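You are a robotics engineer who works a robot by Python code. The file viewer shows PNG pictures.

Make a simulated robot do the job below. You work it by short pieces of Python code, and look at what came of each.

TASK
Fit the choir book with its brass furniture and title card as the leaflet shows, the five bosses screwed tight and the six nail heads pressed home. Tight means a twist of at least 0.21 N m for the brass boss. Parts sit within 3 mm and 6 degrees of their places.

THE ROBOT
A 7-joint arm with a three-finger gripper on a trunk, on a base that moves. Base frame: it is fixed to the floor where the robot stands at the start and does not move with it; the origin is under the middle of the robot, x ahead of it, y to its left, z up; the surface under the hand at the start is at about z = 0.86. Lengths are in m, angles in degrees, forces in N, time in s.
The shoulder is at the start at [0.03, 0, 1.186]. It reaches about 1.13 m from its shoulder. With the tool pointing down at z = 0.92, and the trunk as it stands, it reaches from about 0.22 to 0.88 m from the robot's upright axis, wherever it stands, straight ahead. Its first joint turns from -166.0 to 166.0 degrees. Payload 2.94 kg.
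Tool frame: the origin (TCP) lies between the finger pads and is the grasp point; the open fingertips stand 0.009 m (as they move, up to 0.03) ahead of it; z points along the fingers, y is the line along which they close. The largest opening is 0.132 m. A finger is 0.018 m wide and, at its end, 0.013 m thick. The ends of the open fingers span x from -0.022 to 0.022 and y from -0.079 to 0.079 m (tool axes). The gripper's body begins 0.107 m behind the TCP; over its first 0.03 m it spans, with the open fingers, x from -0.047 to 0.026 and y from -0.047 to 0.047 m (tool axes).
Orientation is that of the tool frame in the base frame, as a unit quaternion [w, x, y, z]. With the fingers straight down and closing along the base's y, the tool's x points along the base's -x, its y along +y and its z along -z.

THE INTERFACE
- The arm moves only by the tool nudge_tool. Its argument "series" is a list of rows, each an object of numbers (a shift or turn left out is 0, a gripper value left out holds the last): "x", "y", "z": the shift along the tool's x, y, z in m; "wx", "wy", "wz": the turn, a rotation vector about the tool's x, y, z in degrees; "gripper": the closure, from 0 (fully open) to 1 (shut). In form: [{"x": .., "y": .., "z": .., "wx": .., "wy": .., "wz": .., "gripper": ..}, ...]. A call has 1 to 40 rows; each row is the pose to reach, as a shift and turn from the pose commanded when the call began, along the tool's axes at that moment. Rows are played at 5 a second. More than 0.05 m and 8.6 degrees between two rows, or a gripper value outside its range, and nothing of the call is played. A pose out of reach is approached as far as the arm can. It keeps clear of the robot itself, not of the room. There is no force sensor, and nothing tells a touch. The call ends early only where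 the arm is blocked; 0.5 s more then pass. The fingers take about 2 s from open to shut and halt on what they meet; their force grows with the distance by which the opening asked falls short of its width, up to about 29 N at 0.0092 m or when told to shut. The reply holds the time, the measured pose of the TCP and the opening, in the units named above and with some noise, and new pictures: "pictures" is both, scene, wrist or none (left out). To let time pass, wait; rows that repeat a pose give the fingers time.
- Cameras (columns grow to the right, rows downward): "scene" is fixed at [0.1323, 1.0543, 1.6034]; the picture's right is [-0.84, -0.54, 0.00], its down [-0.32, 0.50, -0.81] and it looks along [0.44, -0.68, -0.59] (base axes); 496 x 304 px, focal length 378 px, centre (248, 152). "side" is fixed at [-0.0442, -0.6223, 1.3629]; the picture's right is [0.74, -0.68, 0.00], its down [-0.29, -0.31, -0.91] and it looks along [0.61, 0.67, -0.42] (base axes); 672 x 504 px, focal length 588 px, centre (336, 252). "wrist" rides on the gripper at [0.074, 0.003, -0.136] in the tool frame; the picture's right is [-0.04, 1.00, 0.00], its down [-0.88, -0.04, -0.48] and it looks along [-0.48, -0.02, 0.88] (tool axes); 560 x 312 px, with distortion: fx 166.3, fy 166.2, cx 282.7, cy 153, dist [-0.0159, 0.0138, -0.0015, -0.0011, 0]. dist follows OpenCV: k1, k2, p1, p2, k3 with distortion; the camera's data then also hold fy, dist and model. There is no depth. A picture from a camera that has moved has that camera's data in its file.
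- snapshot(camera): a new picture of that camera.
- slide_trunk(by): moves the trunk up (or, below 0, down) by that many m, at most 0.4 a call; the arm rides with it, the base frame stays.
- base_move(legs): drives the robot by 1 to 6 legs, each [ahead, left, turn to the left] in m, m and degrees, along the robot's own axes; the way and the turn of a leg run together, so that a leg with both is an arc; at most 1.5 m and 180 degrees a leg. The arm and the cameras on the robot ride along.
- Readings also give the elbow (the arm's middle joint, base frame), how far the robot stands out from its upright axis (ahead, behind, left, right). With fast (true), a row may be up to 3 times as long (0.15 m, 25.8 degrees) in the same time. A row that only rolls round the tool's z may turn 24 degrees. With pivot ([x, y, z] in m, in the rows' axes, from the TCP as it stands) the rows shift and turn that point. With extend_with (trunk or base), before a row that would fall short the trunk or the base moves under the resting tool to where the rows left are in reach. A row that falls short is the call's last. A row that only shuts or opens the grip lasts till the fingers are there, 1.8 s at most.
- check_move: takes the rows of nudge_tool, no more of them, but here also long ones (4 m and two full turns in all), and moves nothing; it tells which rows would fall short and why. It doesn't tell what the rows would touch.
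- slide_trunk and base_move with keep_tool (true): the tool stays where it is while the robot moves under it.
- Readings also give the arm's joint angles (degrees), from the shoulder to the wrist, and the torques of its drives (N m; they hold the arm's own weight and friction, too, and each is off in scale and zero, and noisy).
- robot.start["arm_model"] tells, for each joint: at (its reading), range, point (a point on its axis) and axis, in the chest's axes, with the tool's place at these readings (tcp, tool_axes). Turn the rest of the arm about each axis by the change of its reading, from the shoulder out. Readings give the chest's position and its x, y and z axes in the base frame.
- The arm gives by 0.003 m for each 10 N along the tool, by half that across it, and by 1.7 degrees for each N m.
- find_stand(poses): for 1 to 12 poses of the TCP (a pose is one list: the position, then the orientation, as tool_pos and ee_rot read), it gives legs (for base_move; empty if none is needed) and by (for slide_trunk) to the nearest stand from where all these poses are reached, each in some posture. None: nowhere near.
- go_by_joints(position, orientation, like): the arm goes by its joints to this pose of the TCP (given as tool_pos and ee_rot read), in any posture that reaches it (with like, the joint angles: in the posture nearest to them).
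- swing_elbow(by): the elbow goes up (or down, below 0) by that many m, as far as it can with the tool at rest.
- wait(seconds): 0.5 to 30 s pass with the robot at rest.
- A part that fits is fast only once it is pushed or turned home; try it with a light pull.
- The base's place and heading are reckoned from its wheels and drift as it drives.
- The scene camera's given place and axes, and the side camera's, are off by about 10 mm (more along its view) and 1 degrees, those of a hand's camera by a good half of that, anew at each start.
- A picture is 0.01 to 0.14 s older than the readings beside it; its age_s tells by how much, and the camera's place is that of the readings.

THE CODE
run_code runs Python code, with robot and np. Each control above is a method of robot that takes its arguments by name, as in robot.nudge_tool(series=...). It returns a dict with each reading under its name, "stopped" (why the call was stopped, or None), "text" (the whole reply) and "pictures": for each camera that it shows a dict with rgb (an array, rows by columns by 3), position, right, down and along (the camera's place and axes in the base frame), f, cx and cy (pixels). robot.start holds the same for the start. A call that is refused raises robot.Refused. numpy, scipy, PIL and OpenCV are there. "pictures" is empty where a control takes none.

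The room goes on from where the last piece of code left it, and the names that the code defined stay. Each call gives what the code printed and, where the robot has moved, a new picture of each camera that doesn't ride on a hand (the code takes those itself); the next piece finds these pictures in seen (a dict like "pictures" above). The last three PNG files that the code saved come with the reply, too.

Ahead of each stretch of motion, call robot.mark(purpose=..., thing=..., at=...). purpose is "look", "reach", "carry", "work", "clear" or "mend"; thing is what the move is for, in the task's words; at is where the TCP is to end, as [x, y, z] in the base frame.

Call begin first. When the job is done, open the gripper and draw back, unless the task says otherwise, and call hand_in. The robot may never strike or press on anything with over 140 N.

Request:
begin()

```text
The code runs in /workdir/runs/start0.
time: 0.0
tool_pos: [0.4923, 0.2198, 1.1663]
ee_rot: [0.0, 0.0, 1.0, -0.001]
grip_width: 0.1323
joint angles: [-25.2, 3.5, 15.8, 100.5, 0.0, 60.0, 25.2]
joint torques: [-1.05, -13.66, -24.79, -13.51, 0.56, 0.08, 0.12]
elbow: [0.147, 0.0529, 1.6078]
trunk travel left (down, up): [-0.25, 0.29]
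robot x, y, heading: [0.0009, 0.0016, -0.1]
stands out: [0.554, 0.27, 0.307, 0.27]
chest position: [0.0046, 0.003, 1.185]
chest axes: [[1.0, 0.0, -0.0035], [0.0, 1.0, -0.0023], [0.0035, 0.0023, 1.0]]
at 0 s; pictures: scene, side
```

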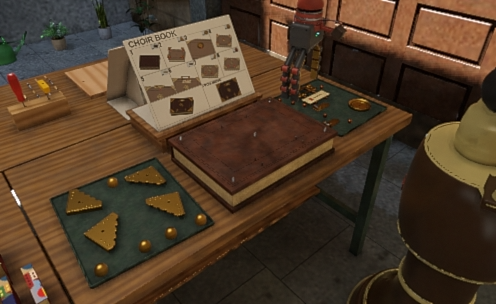

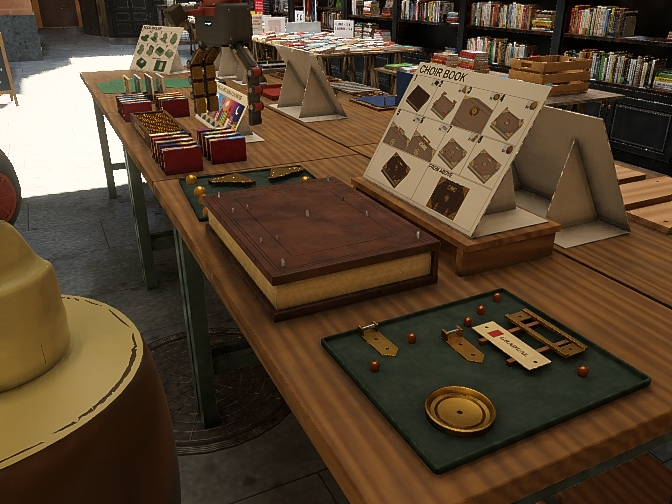

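```python
from PIL import Image
import cv2, os, json
print(robot.start.keys())
print(robot.start['arm_model'])
def save(im,name,s=1,crop=None):
    a = im['rgb'] if isinstance(im,dict) else im
    if crop is not None:
        x0,y0,x1,y1=crop; a=a[y0:y1,x0:x1]
    a=cv2.resize(np.ascontiguousarray(a),None,fx=s,fy=s,interpolation=cv2.INTER_CUBIC)
    Image.fromarray(a).save(name)
P0={}
for c in ['scene','side','wrist']:
    r=robot.snapshot(camera=c)
    P0[c]=r['pictures'][c]
    print(c,{k:v for k,v in P0[c].items() if k!='rgb'})
save(P0['scene'],'a.png',3)
save(P0['side'],'b.png',5,(350,50,580,260))
save(P0['wrist'],'c.png',3)
print(r.keys())
```

```text
dict_keys(['stopped', 'text', 'time', 'tool_pos', 'ee_rot', 'grip_width', 'joint angles', 'joint torques', 'elbow', 'trunk travel left (down, up)', 'robot x, y, heading', 'stands out', 'chest position', 'chest axes', 'pictures', 'arm_model'])
{'at': [-25.24, 3.53, 15.79, 100.55, 0.01, 59.98, 25.24], 'range': [[-164.0, 164.0], [-84.0, 118.0], [-26.0, 95.0], [2.0, 147.0], [-164.0, 164.0], [-115.0, 115.0], [-172.0, 172.0]], 'point': [[0.0265, -0.0024, -0.1768], [0.0258, -0.0028, 0.0012], [0.0375, 0.0026, 0.2244], [0.1392, 0.0504, 0.4221], [0.2616, 0.1081, 0.393], [0.4823, 0.2123, 0.2542], [0.4827, 0.2125, 0.1842]], 'axis': [[0.0035, 0.0023, -1.0], [-0.4264, 0.9045, 0.0006], [-0.4264, 0.9045, 0.0006], [-0.4264, 0.9045, 0.0006], [0.7861, 0.371, -0.4943], [-0.4264, 0.9045, 0.0008], [0.0059, 0.0036, -1.0]], 'slides': [False, False, False, False, False, False, False], 'tcp': [0.4839, 0.2132, -0.0138], 'tool_axes': [[-1.0, 0.0, -0.0059], [0.0, 1.0, 0.0036], [0.0059, 0.0036, -1.0]]}
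scene {'position': array([0.1323, 1.0543, 1.6034]), 'right': array([-0.8405, -0.5418,  0.    ]), 'down': array([-0.32  ,  0.4964, -0.807 ]), 'along': array([ 0.4372, -0.6783, -0.5906]), 'f': 377.8, 'cx': 248.0, 'cy': 152.0, 'age_s': 0.086}
side {'position': array([-0.0442, -0.6223,  1.3629]), 'right': array([ 0.7375, -0.6754,  0.    ]), 'down': array([-0.2858, -0.312 , -0.9061]), 'along': array([ 0.612 ,  0.6682, -0.4231]), 'f': 588.1, 'cx': 336.0, 'cy': 252.0, 'age_s': 0.092}
wrist {'position': array([0.4169, 0.2222, 1.3034]), 'right': array([ 4.260e-02,  9.991e-01, -4.000e-04]), 'down': array([ 0.8792, -0.0373,  0.4748]), 'along': array([ 0.4744, -0.0205, -0.88  ]), 'f': 166.3, 'cx': 282.7, 'cy': 153.0, 'fy': 166.2, 'dist': array([-0.0159,  0.0138, -0.0015, -0.0011,  0.    ]), 'model': 'radial', 'age_s': 0.091}
dict_keys(['stopped', 'text', 'taken', 'pictures'])
at 0 s; pictures: a.png, b.png, c.png
```

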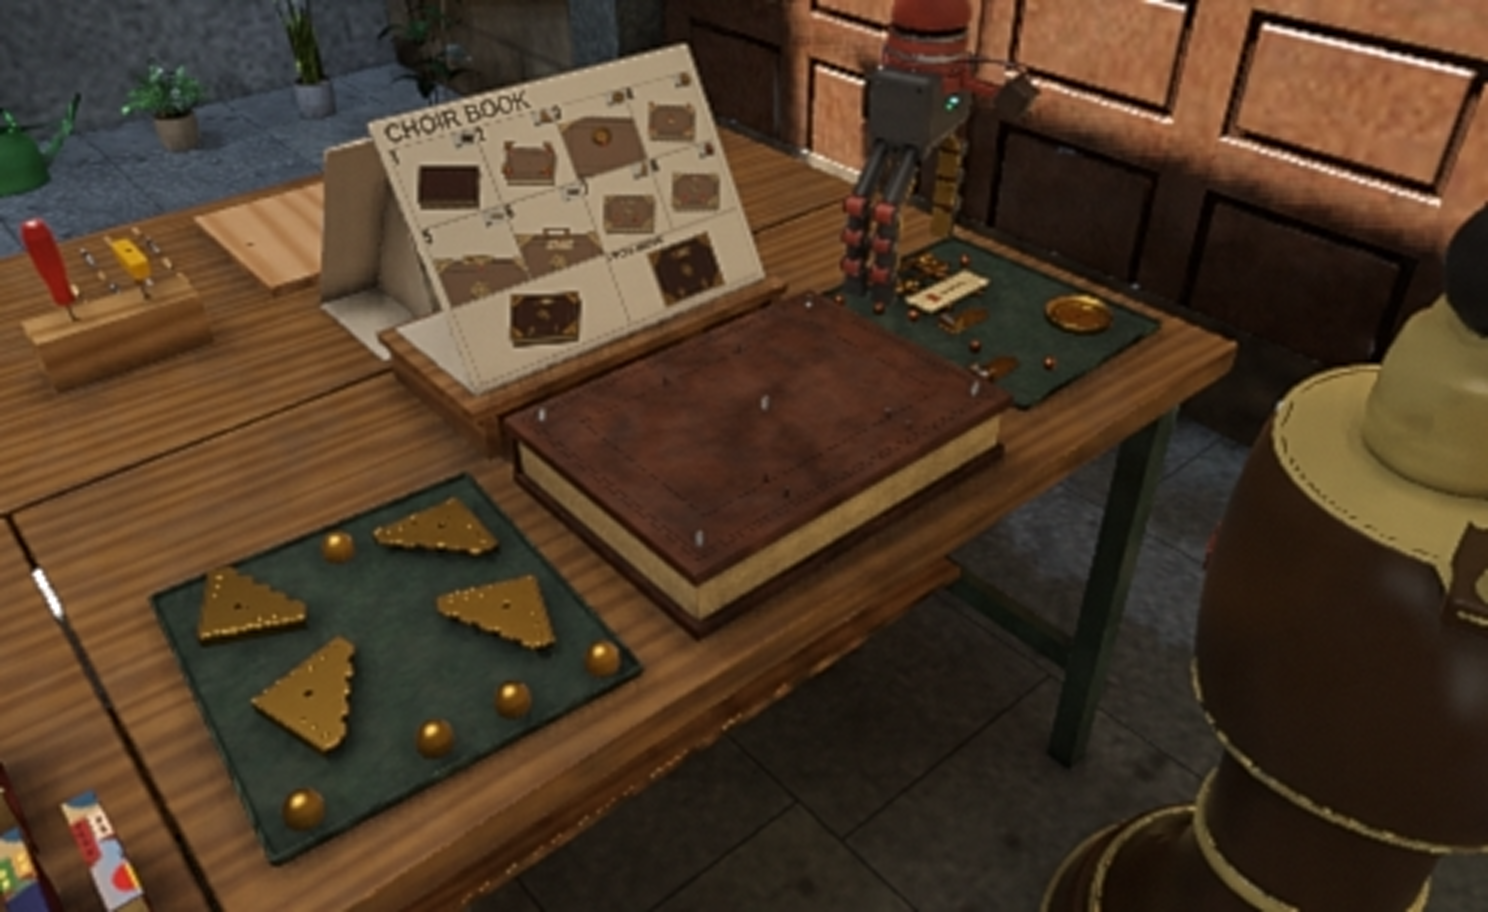

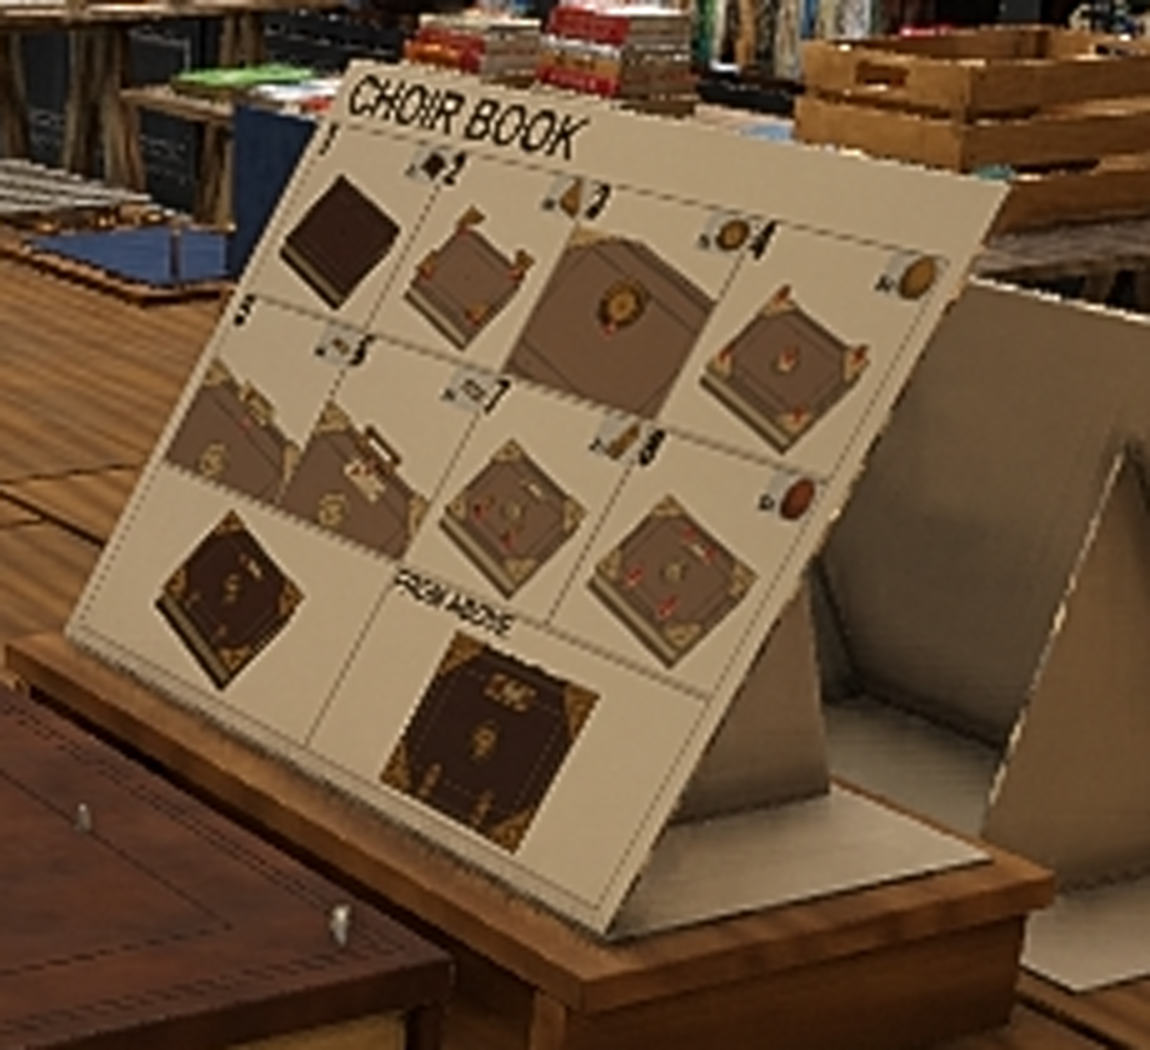

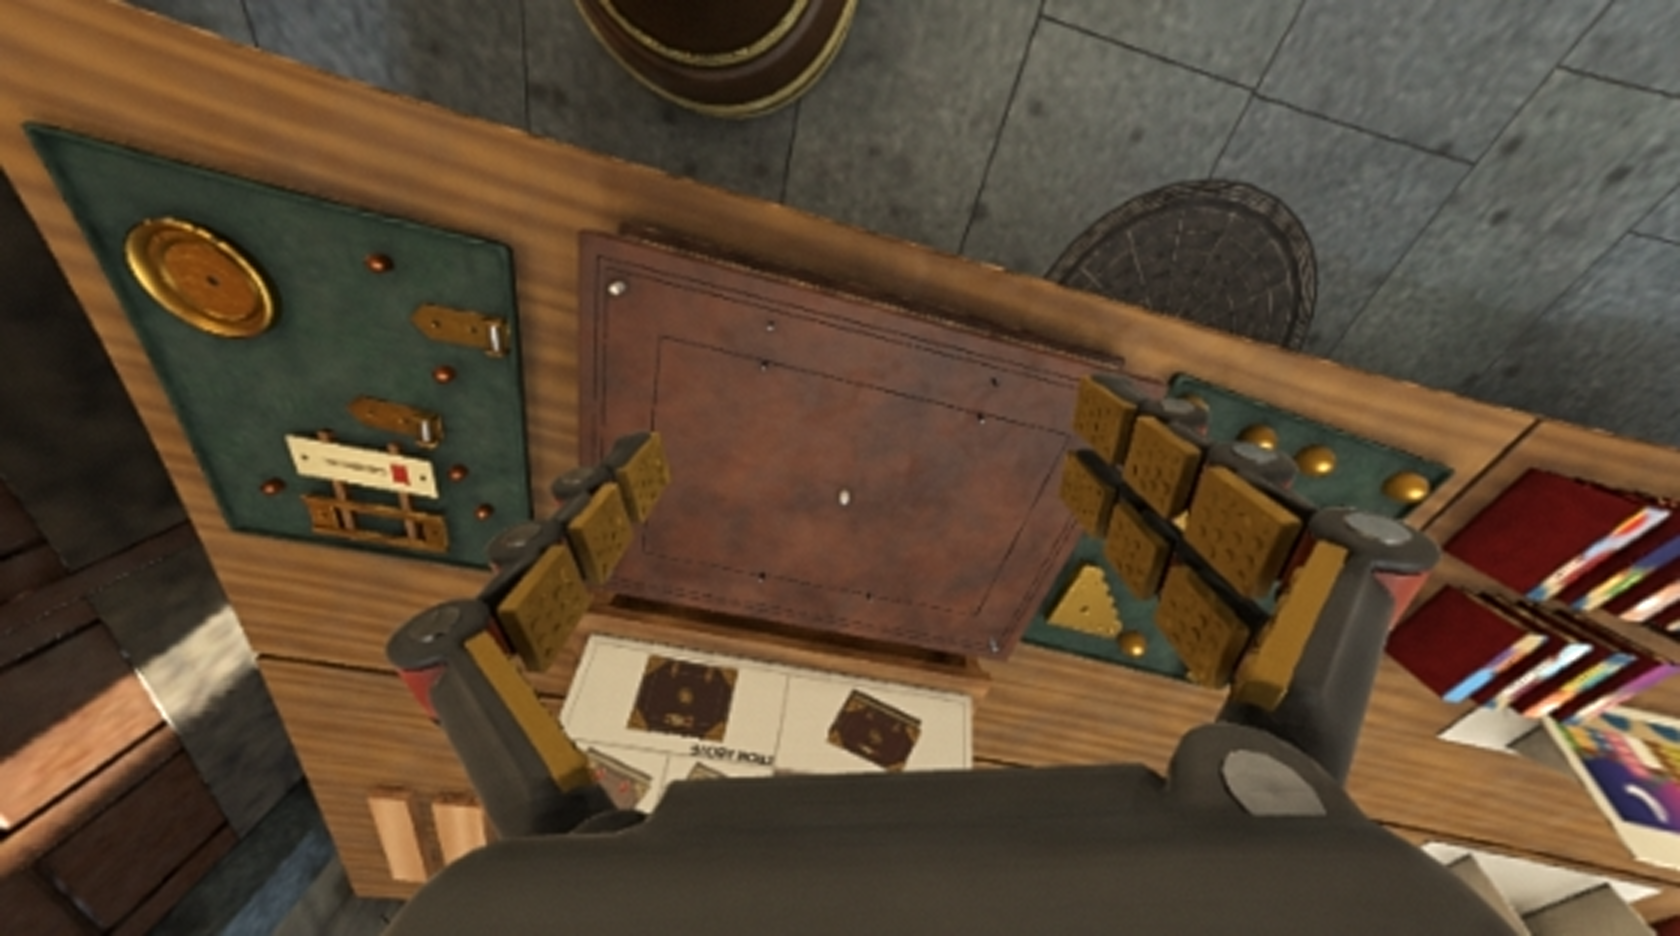

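```python
def avg(cam,n=8):
    acc=None;ps=[]
    for i in range(n):
        p=robot.snapshot(camera=cam)['pictures'][cam]
        ps.append(p)
    q=dict(ps[-1])
    q['rgb']=np.clip(np.mean([p['rgb'].astype(float) for p in ps],0)+0.5,0,255).astype(np.uint8)
    for k in ['position','right','down','along']:
        q[k]=np.mean([p[k] for p in ps],0)
    return q
A0={c:avg(c,10) for c in ['scene','side','wrist']}
src=np.float32([[350+350/5,50+62/5],[350+1008/5,50+185/5],[350+608/5,50+935/5],[350+65/5,50+632/5]])-0.5
dst=np.float32([[0,0],[1500,0],[1500,1200],[0,1200]])
H=cv2.getPerspectiveTransform(src,dst)
w=cv2.warpPerspective(A0['side']['rgb'],H,(1500,1200),flags=cv2.INTER_LANCZOS4)
Image.fromarray(w).save('a.png')
save(A0['side'],'b.png',5,(310,280,660,480))
save(A0['side'],'c.png',5,(170,150,450,330))
r=robot.wait(seconds=0.5) if False else None
```

```text
at 0 s; pictures: a.png, b.png, c.png
```

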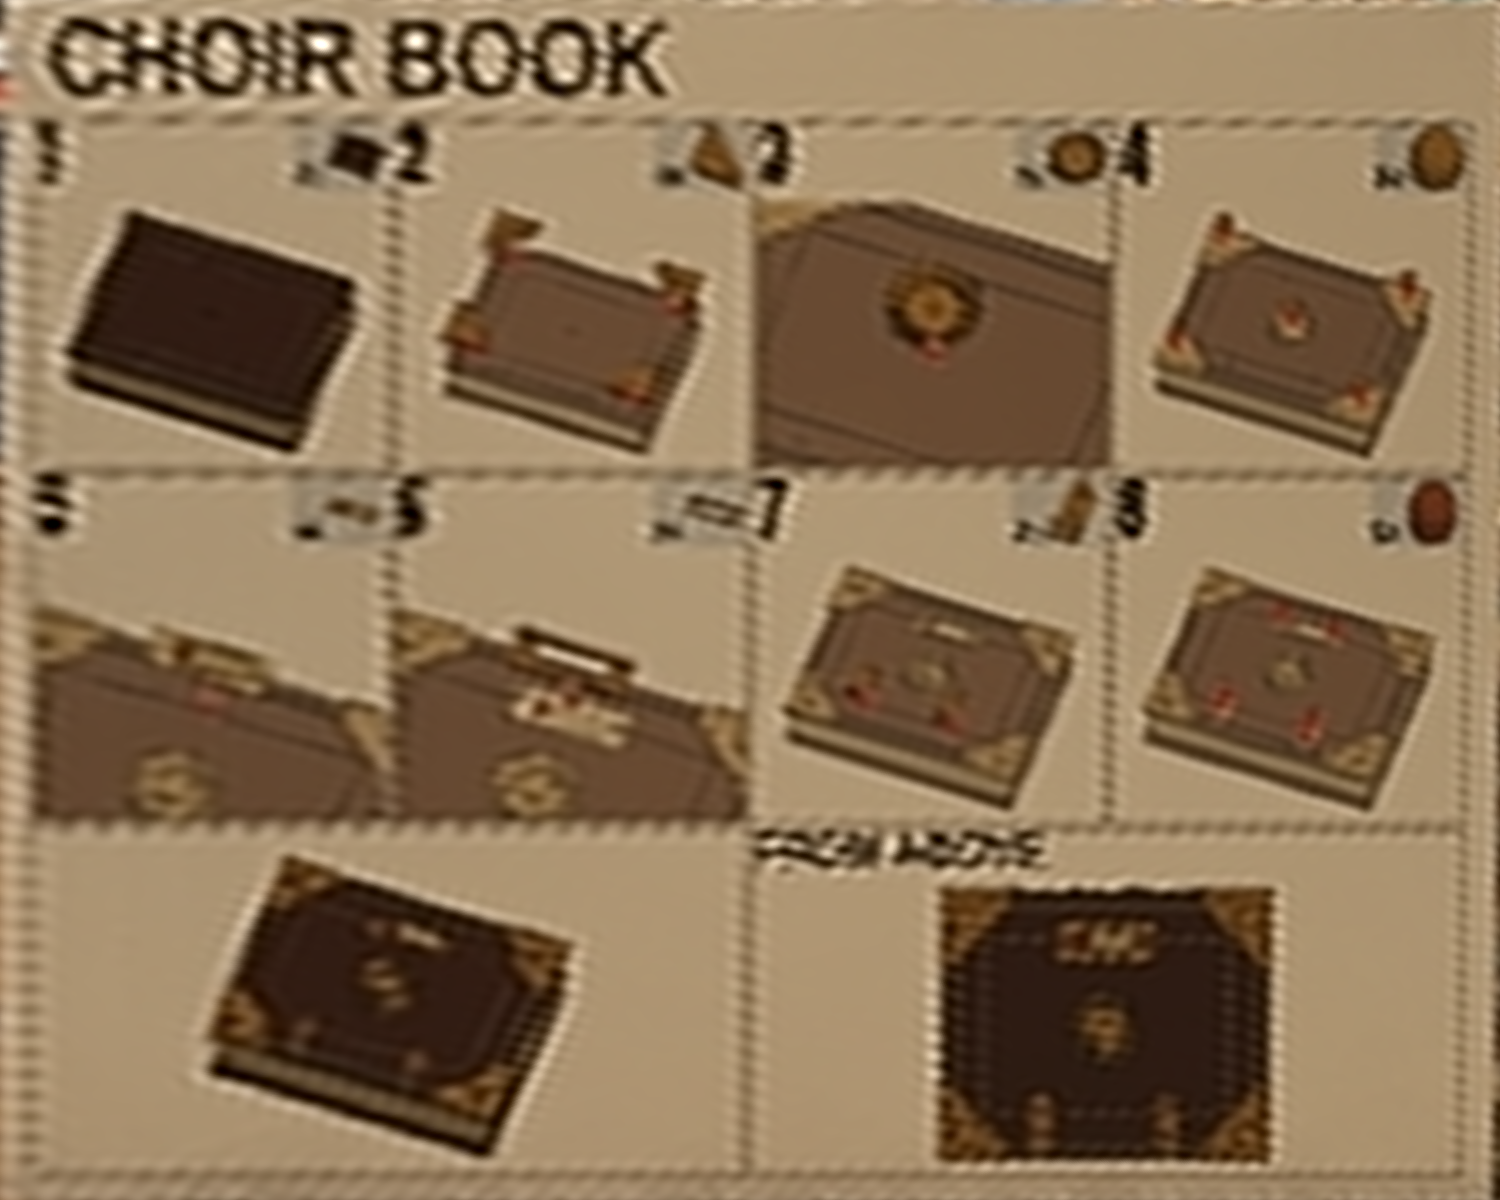

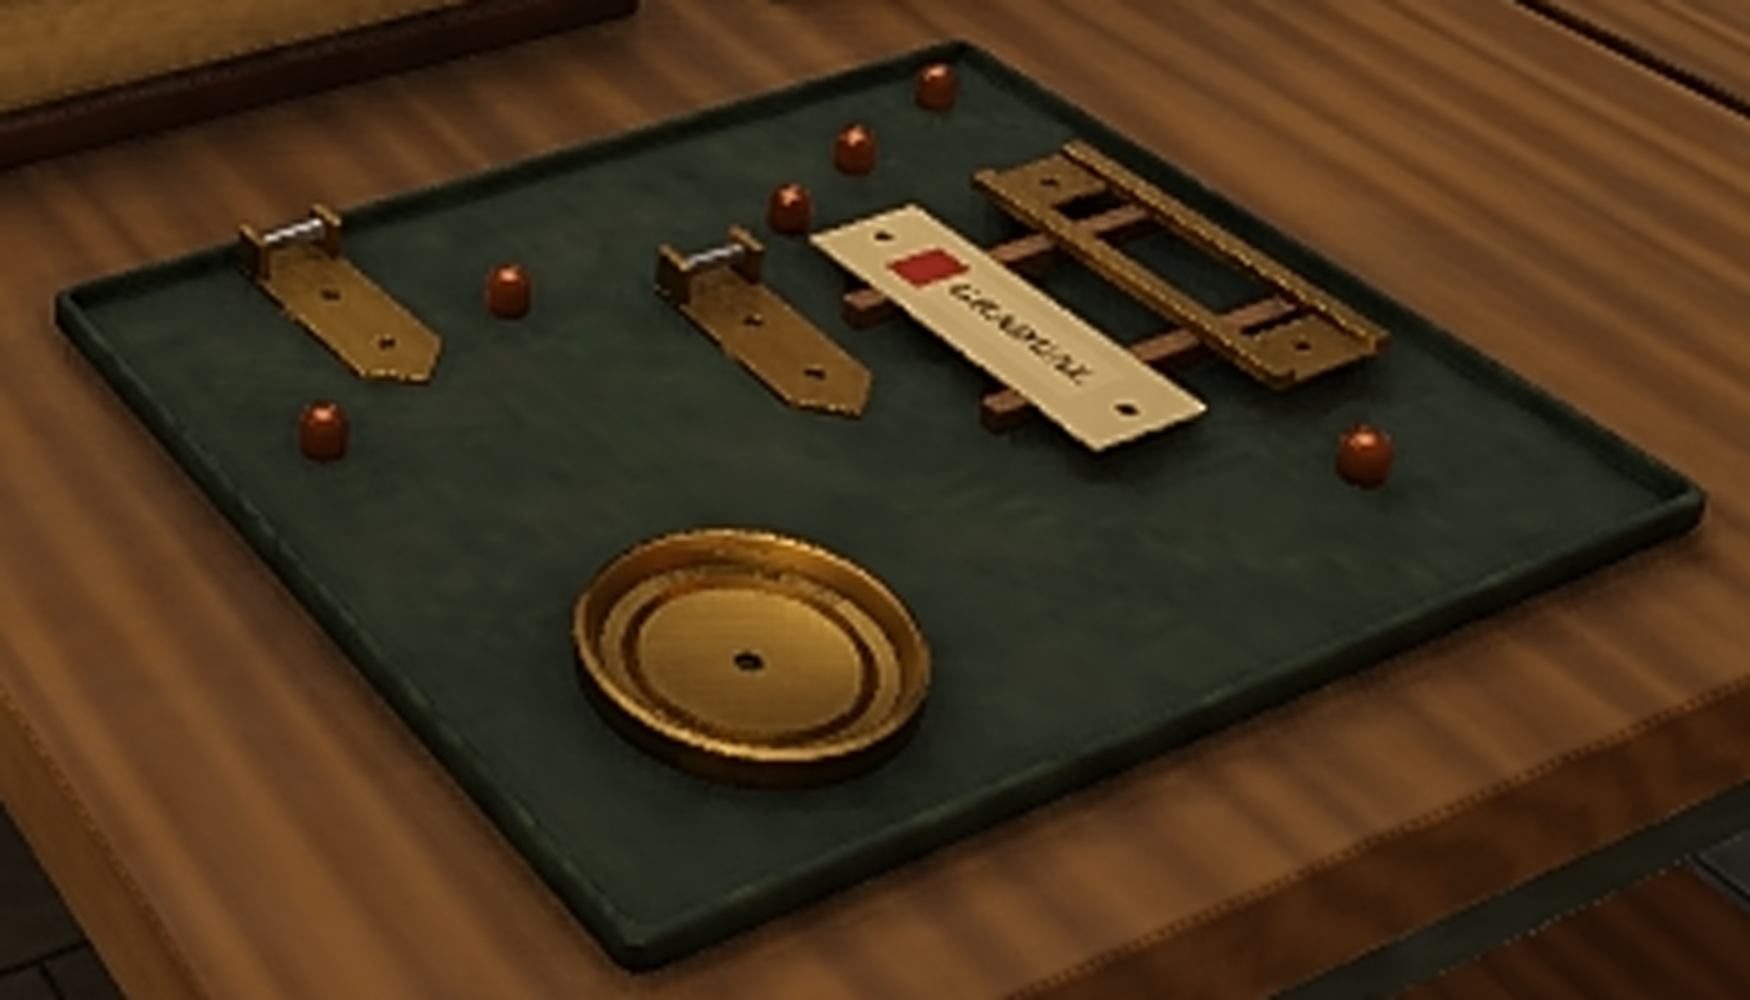

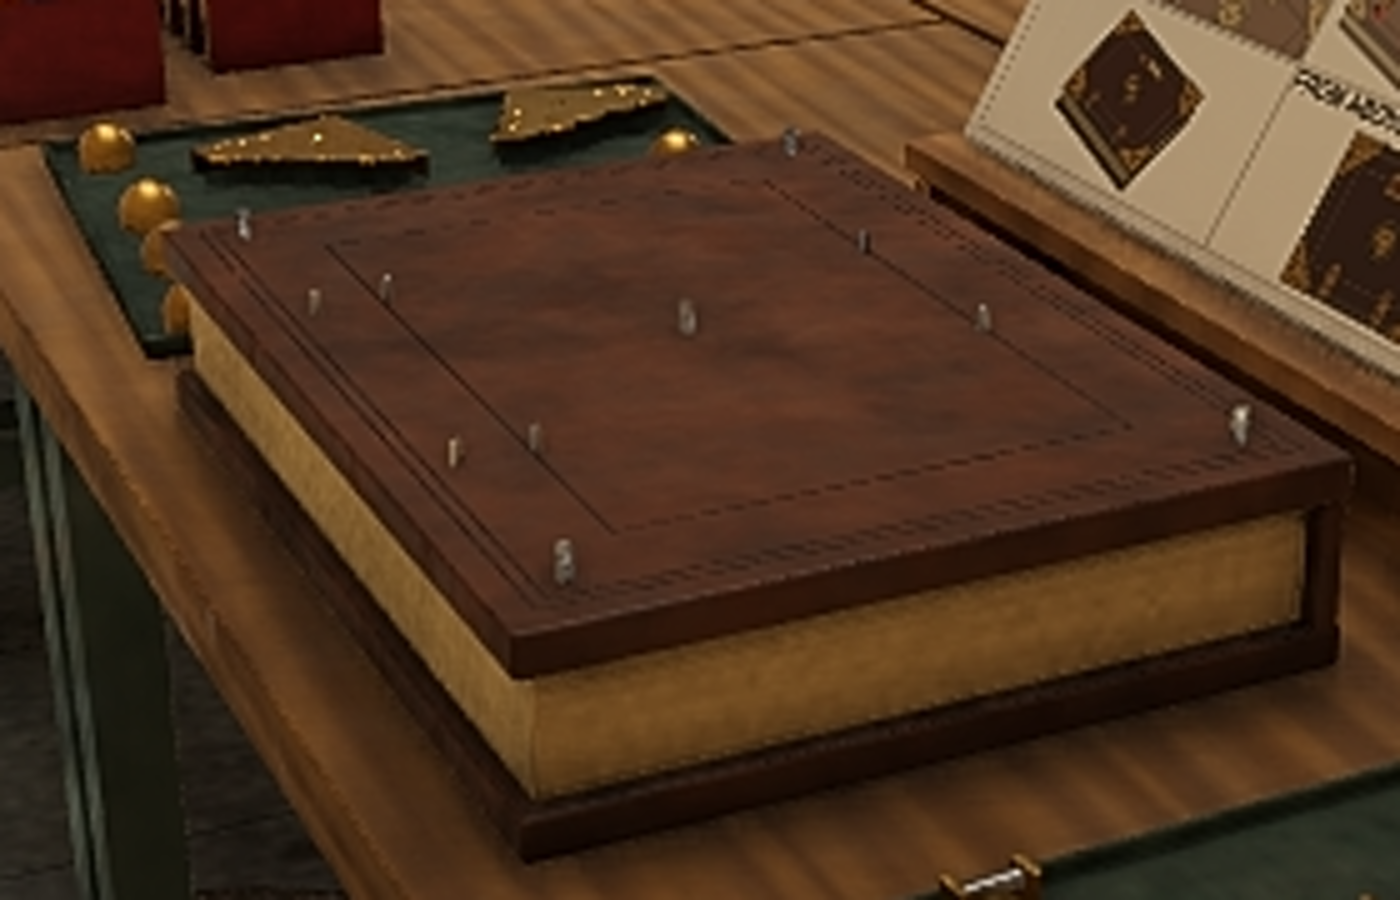

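```python
save(A0['scene'],'a.png',9,(40,145,225,295))
save(A0['wrist'],'b.png',7,(0,30,230,210))
save(A0['wrist'],'c.png',6,(180,60,490,270))
```

```text
at 0 s; pictures: a.png, b.png, c.png
```

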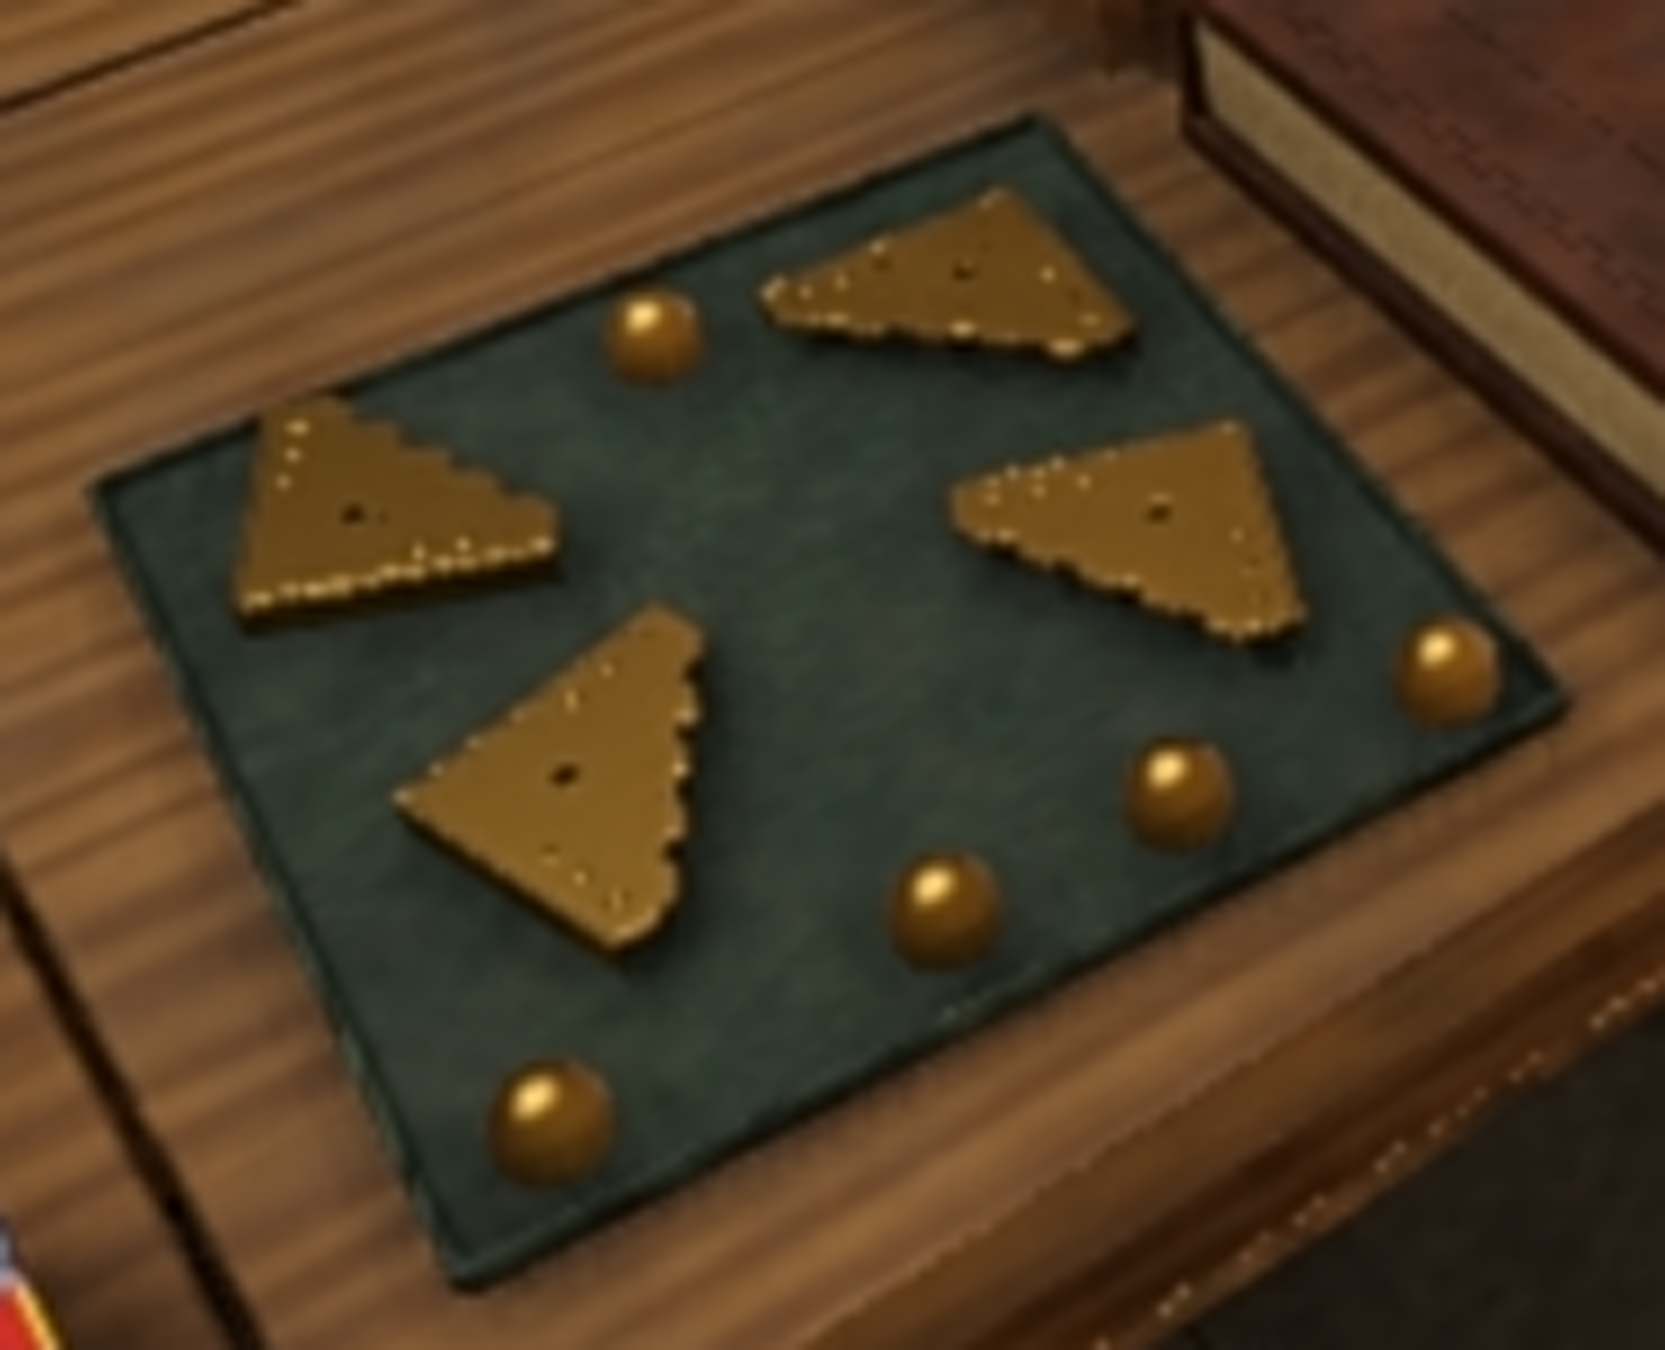

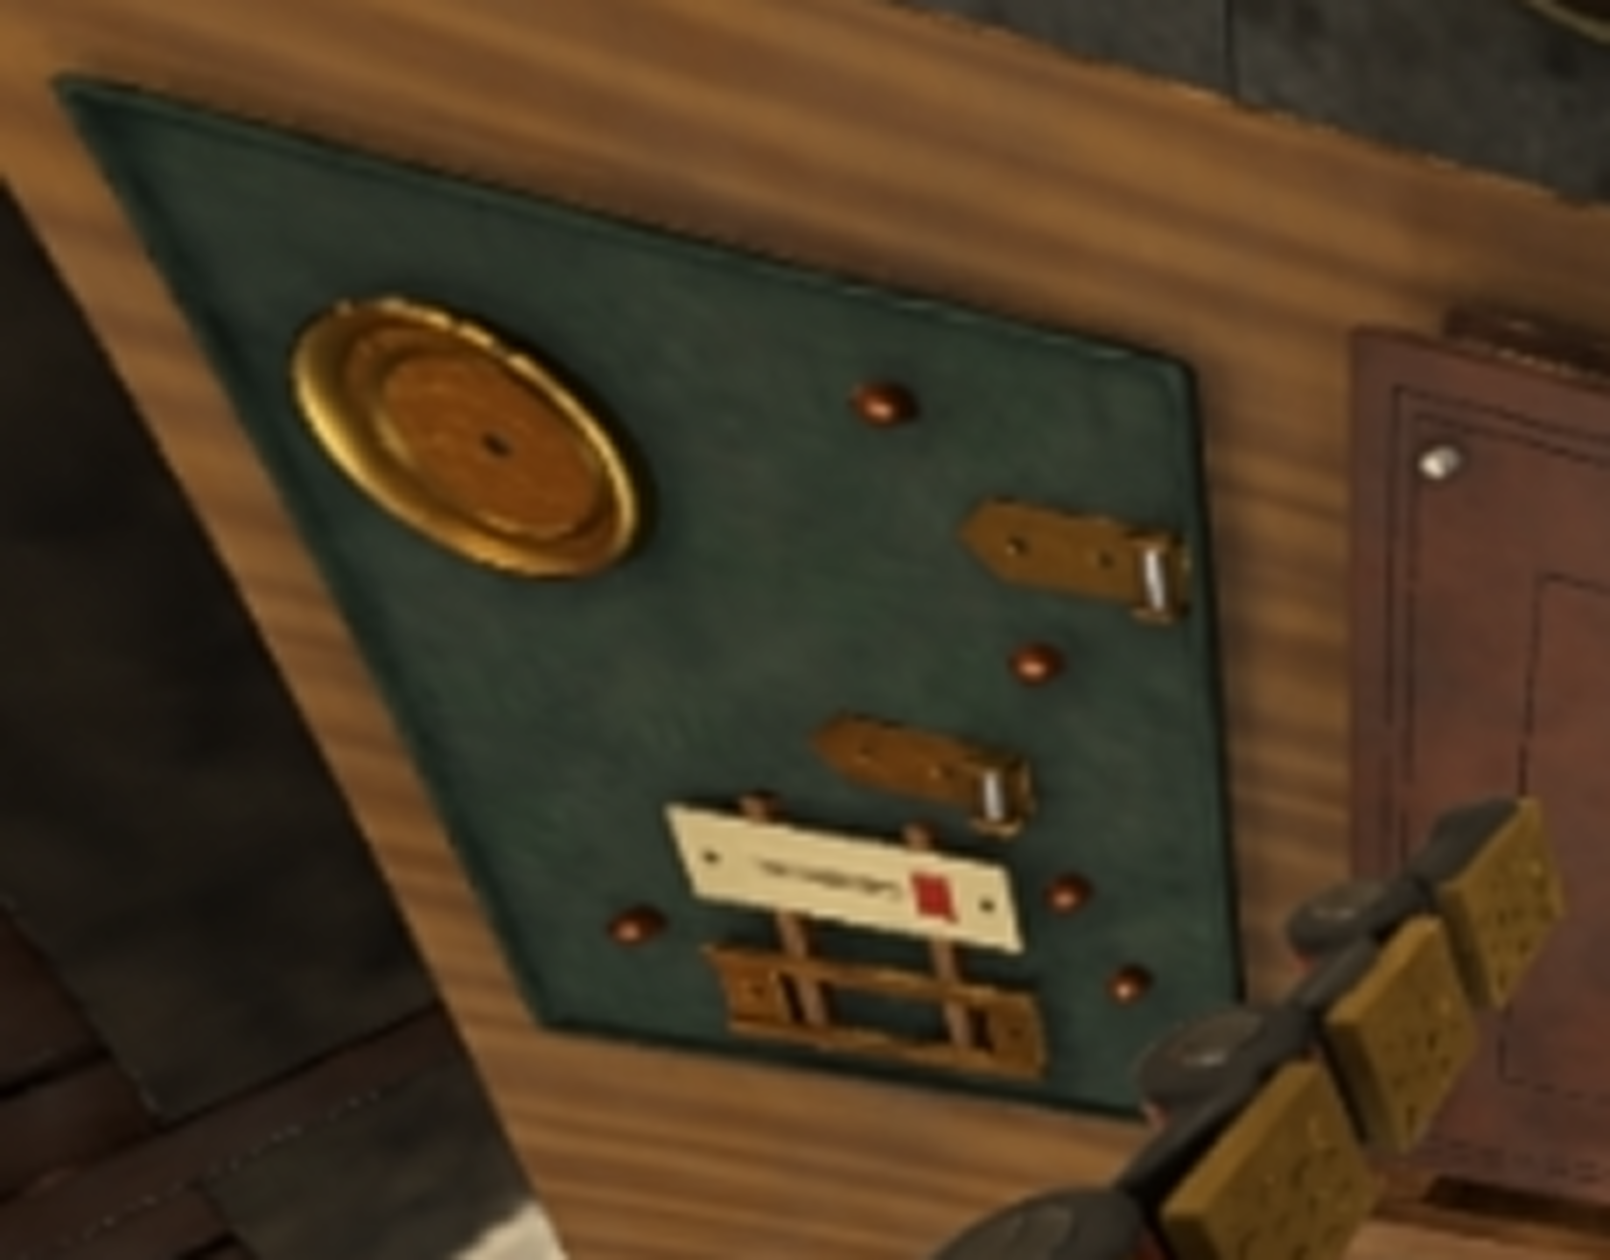

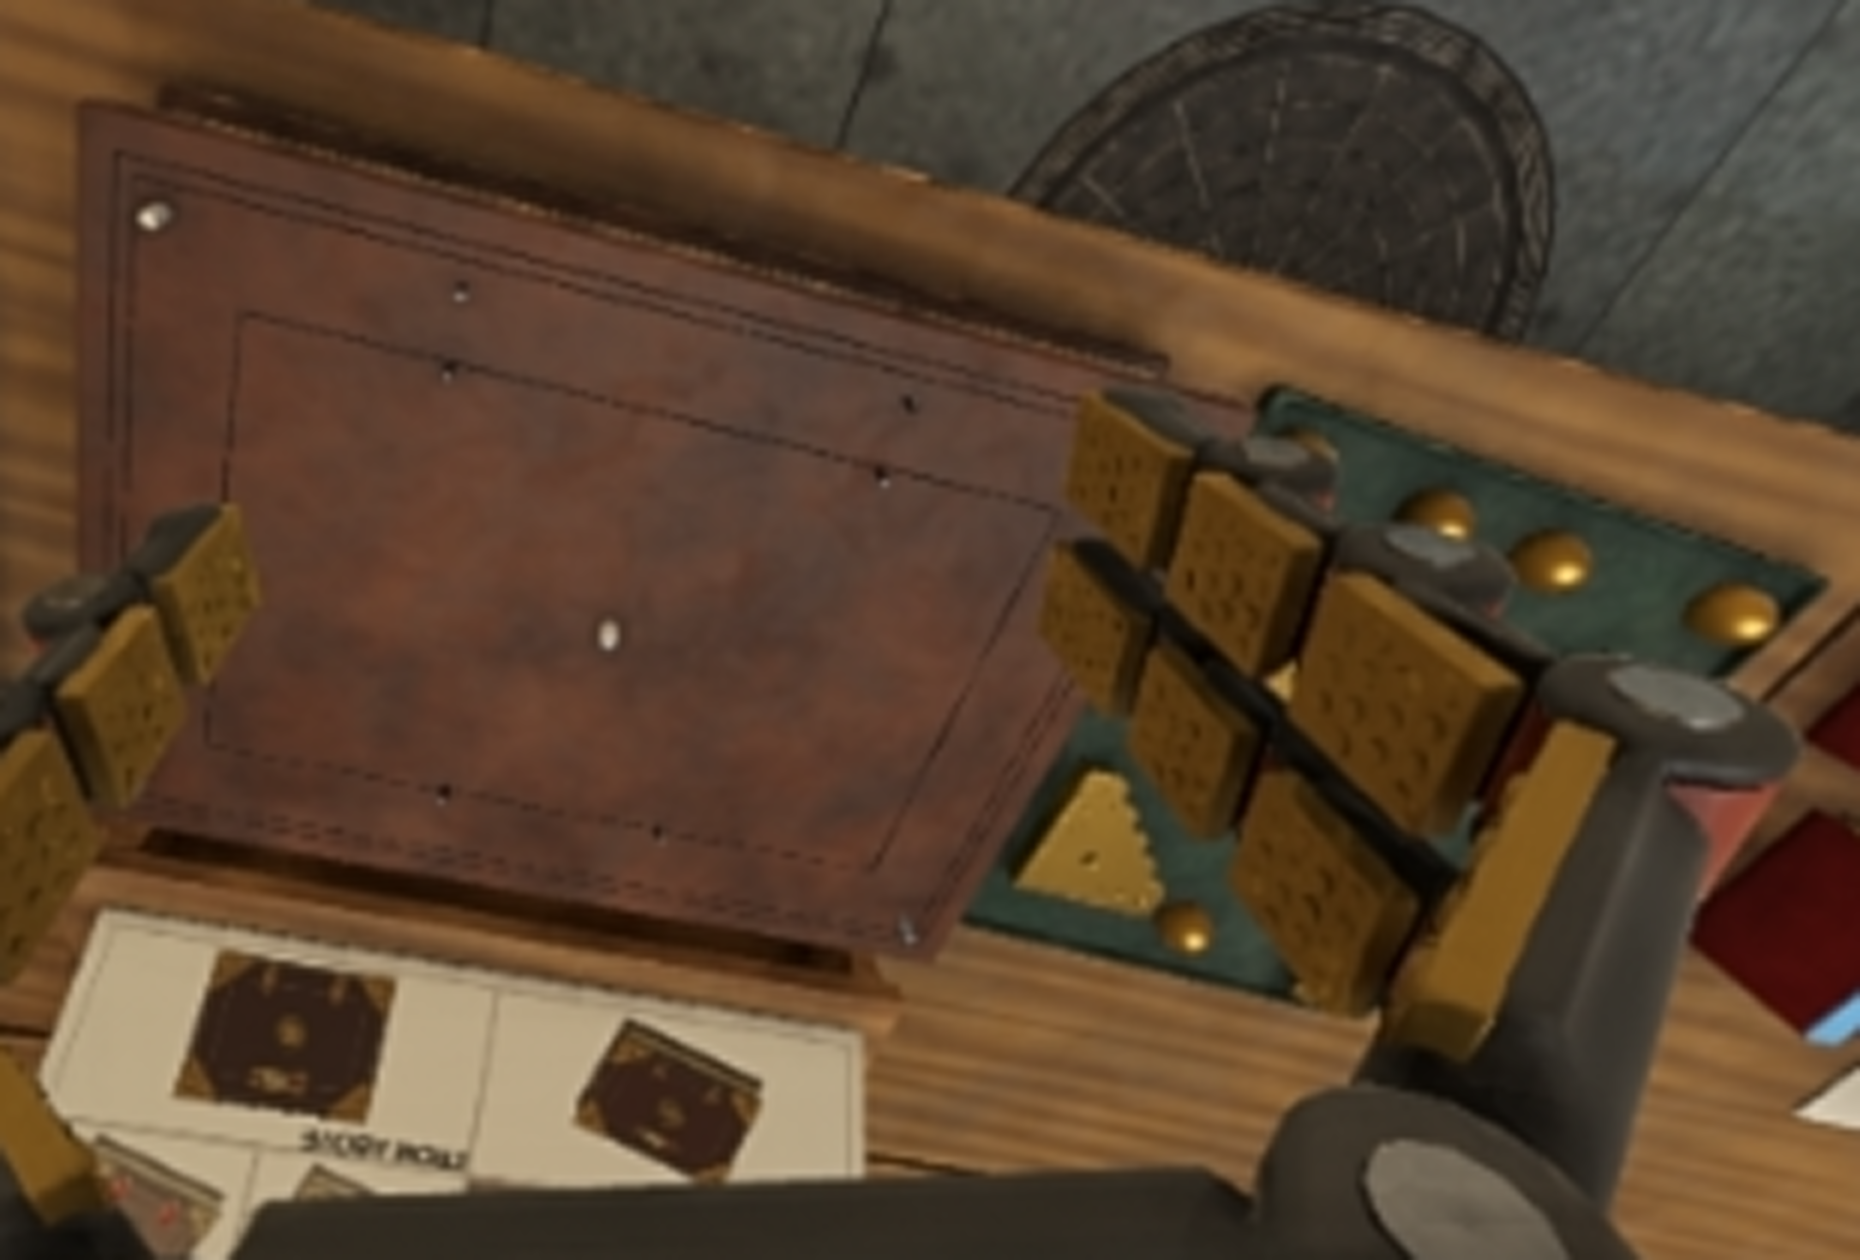

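```python
ps=[robot.snapshot(camera='wrist') for i in range(12)]
print(ps[0]['text'], ps[0]['taken'])
for k in ['position','right','along']:
    a=np.array([p['pictures']['wrist'][k] for p in ps]); print(k,a.mean(0),a.std(0))
print(robot.start['text'])
print([m for m in dir(robot) if not m.startswith('_')])
save(A0['scene'],'a.png',8,(155,70,395,220))
save(A0['side'],'b.png',8,(170,0,290,150))
save(A0['scene'],'c.png',9,(265,0,400,145))
```

```text
taken 
position [0.4169 0.2222 1.3034] [0.00000000e+00 2.77555756e-17 0.00000000e+00]
right [ 4.260e-02  9.991e-01 -4.000e-04] [6.93889390e-18 2.22044605e-16 1.08420217e-19]
along [ 0.4744 -0.0205 -0.88  ] [1.11022302e-16 3.46944695e-18 2.22044605e-16]
time: 0.0
tool_pos: [0.4923, 0.2198, 1.1663]
ee_rot: [0.0, 0.0, 1.0, -0.001]
grip_width: 0.1323
joint angles: [-25.2, 3.5, 15.8, 100.5, 0.0, 60.0, 25.2]
joint torques: [-1.05, -13.66, -24.79, -13.51, 0.56, 0.08, 0.12]
elbow: [0.147, 0.0529, 1.6078]
trunk travel left (down, up): [-0.25, 0.29]
robot x, y, heading: [0.0009, 0.0016, -0.1]
stands out: [0.554, 0.27, 0.307, 0.27]
chest position: [0.0046, 0.003, 1.185]
chest axes: [[1.0, 0.0, -0.0035], [0.0, 1.0, -0.0023], [0.0035, 0.0023, 1.0]]
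['Refused', 'start']
at 0 s; pictures: a.png, b.png, c.png
```

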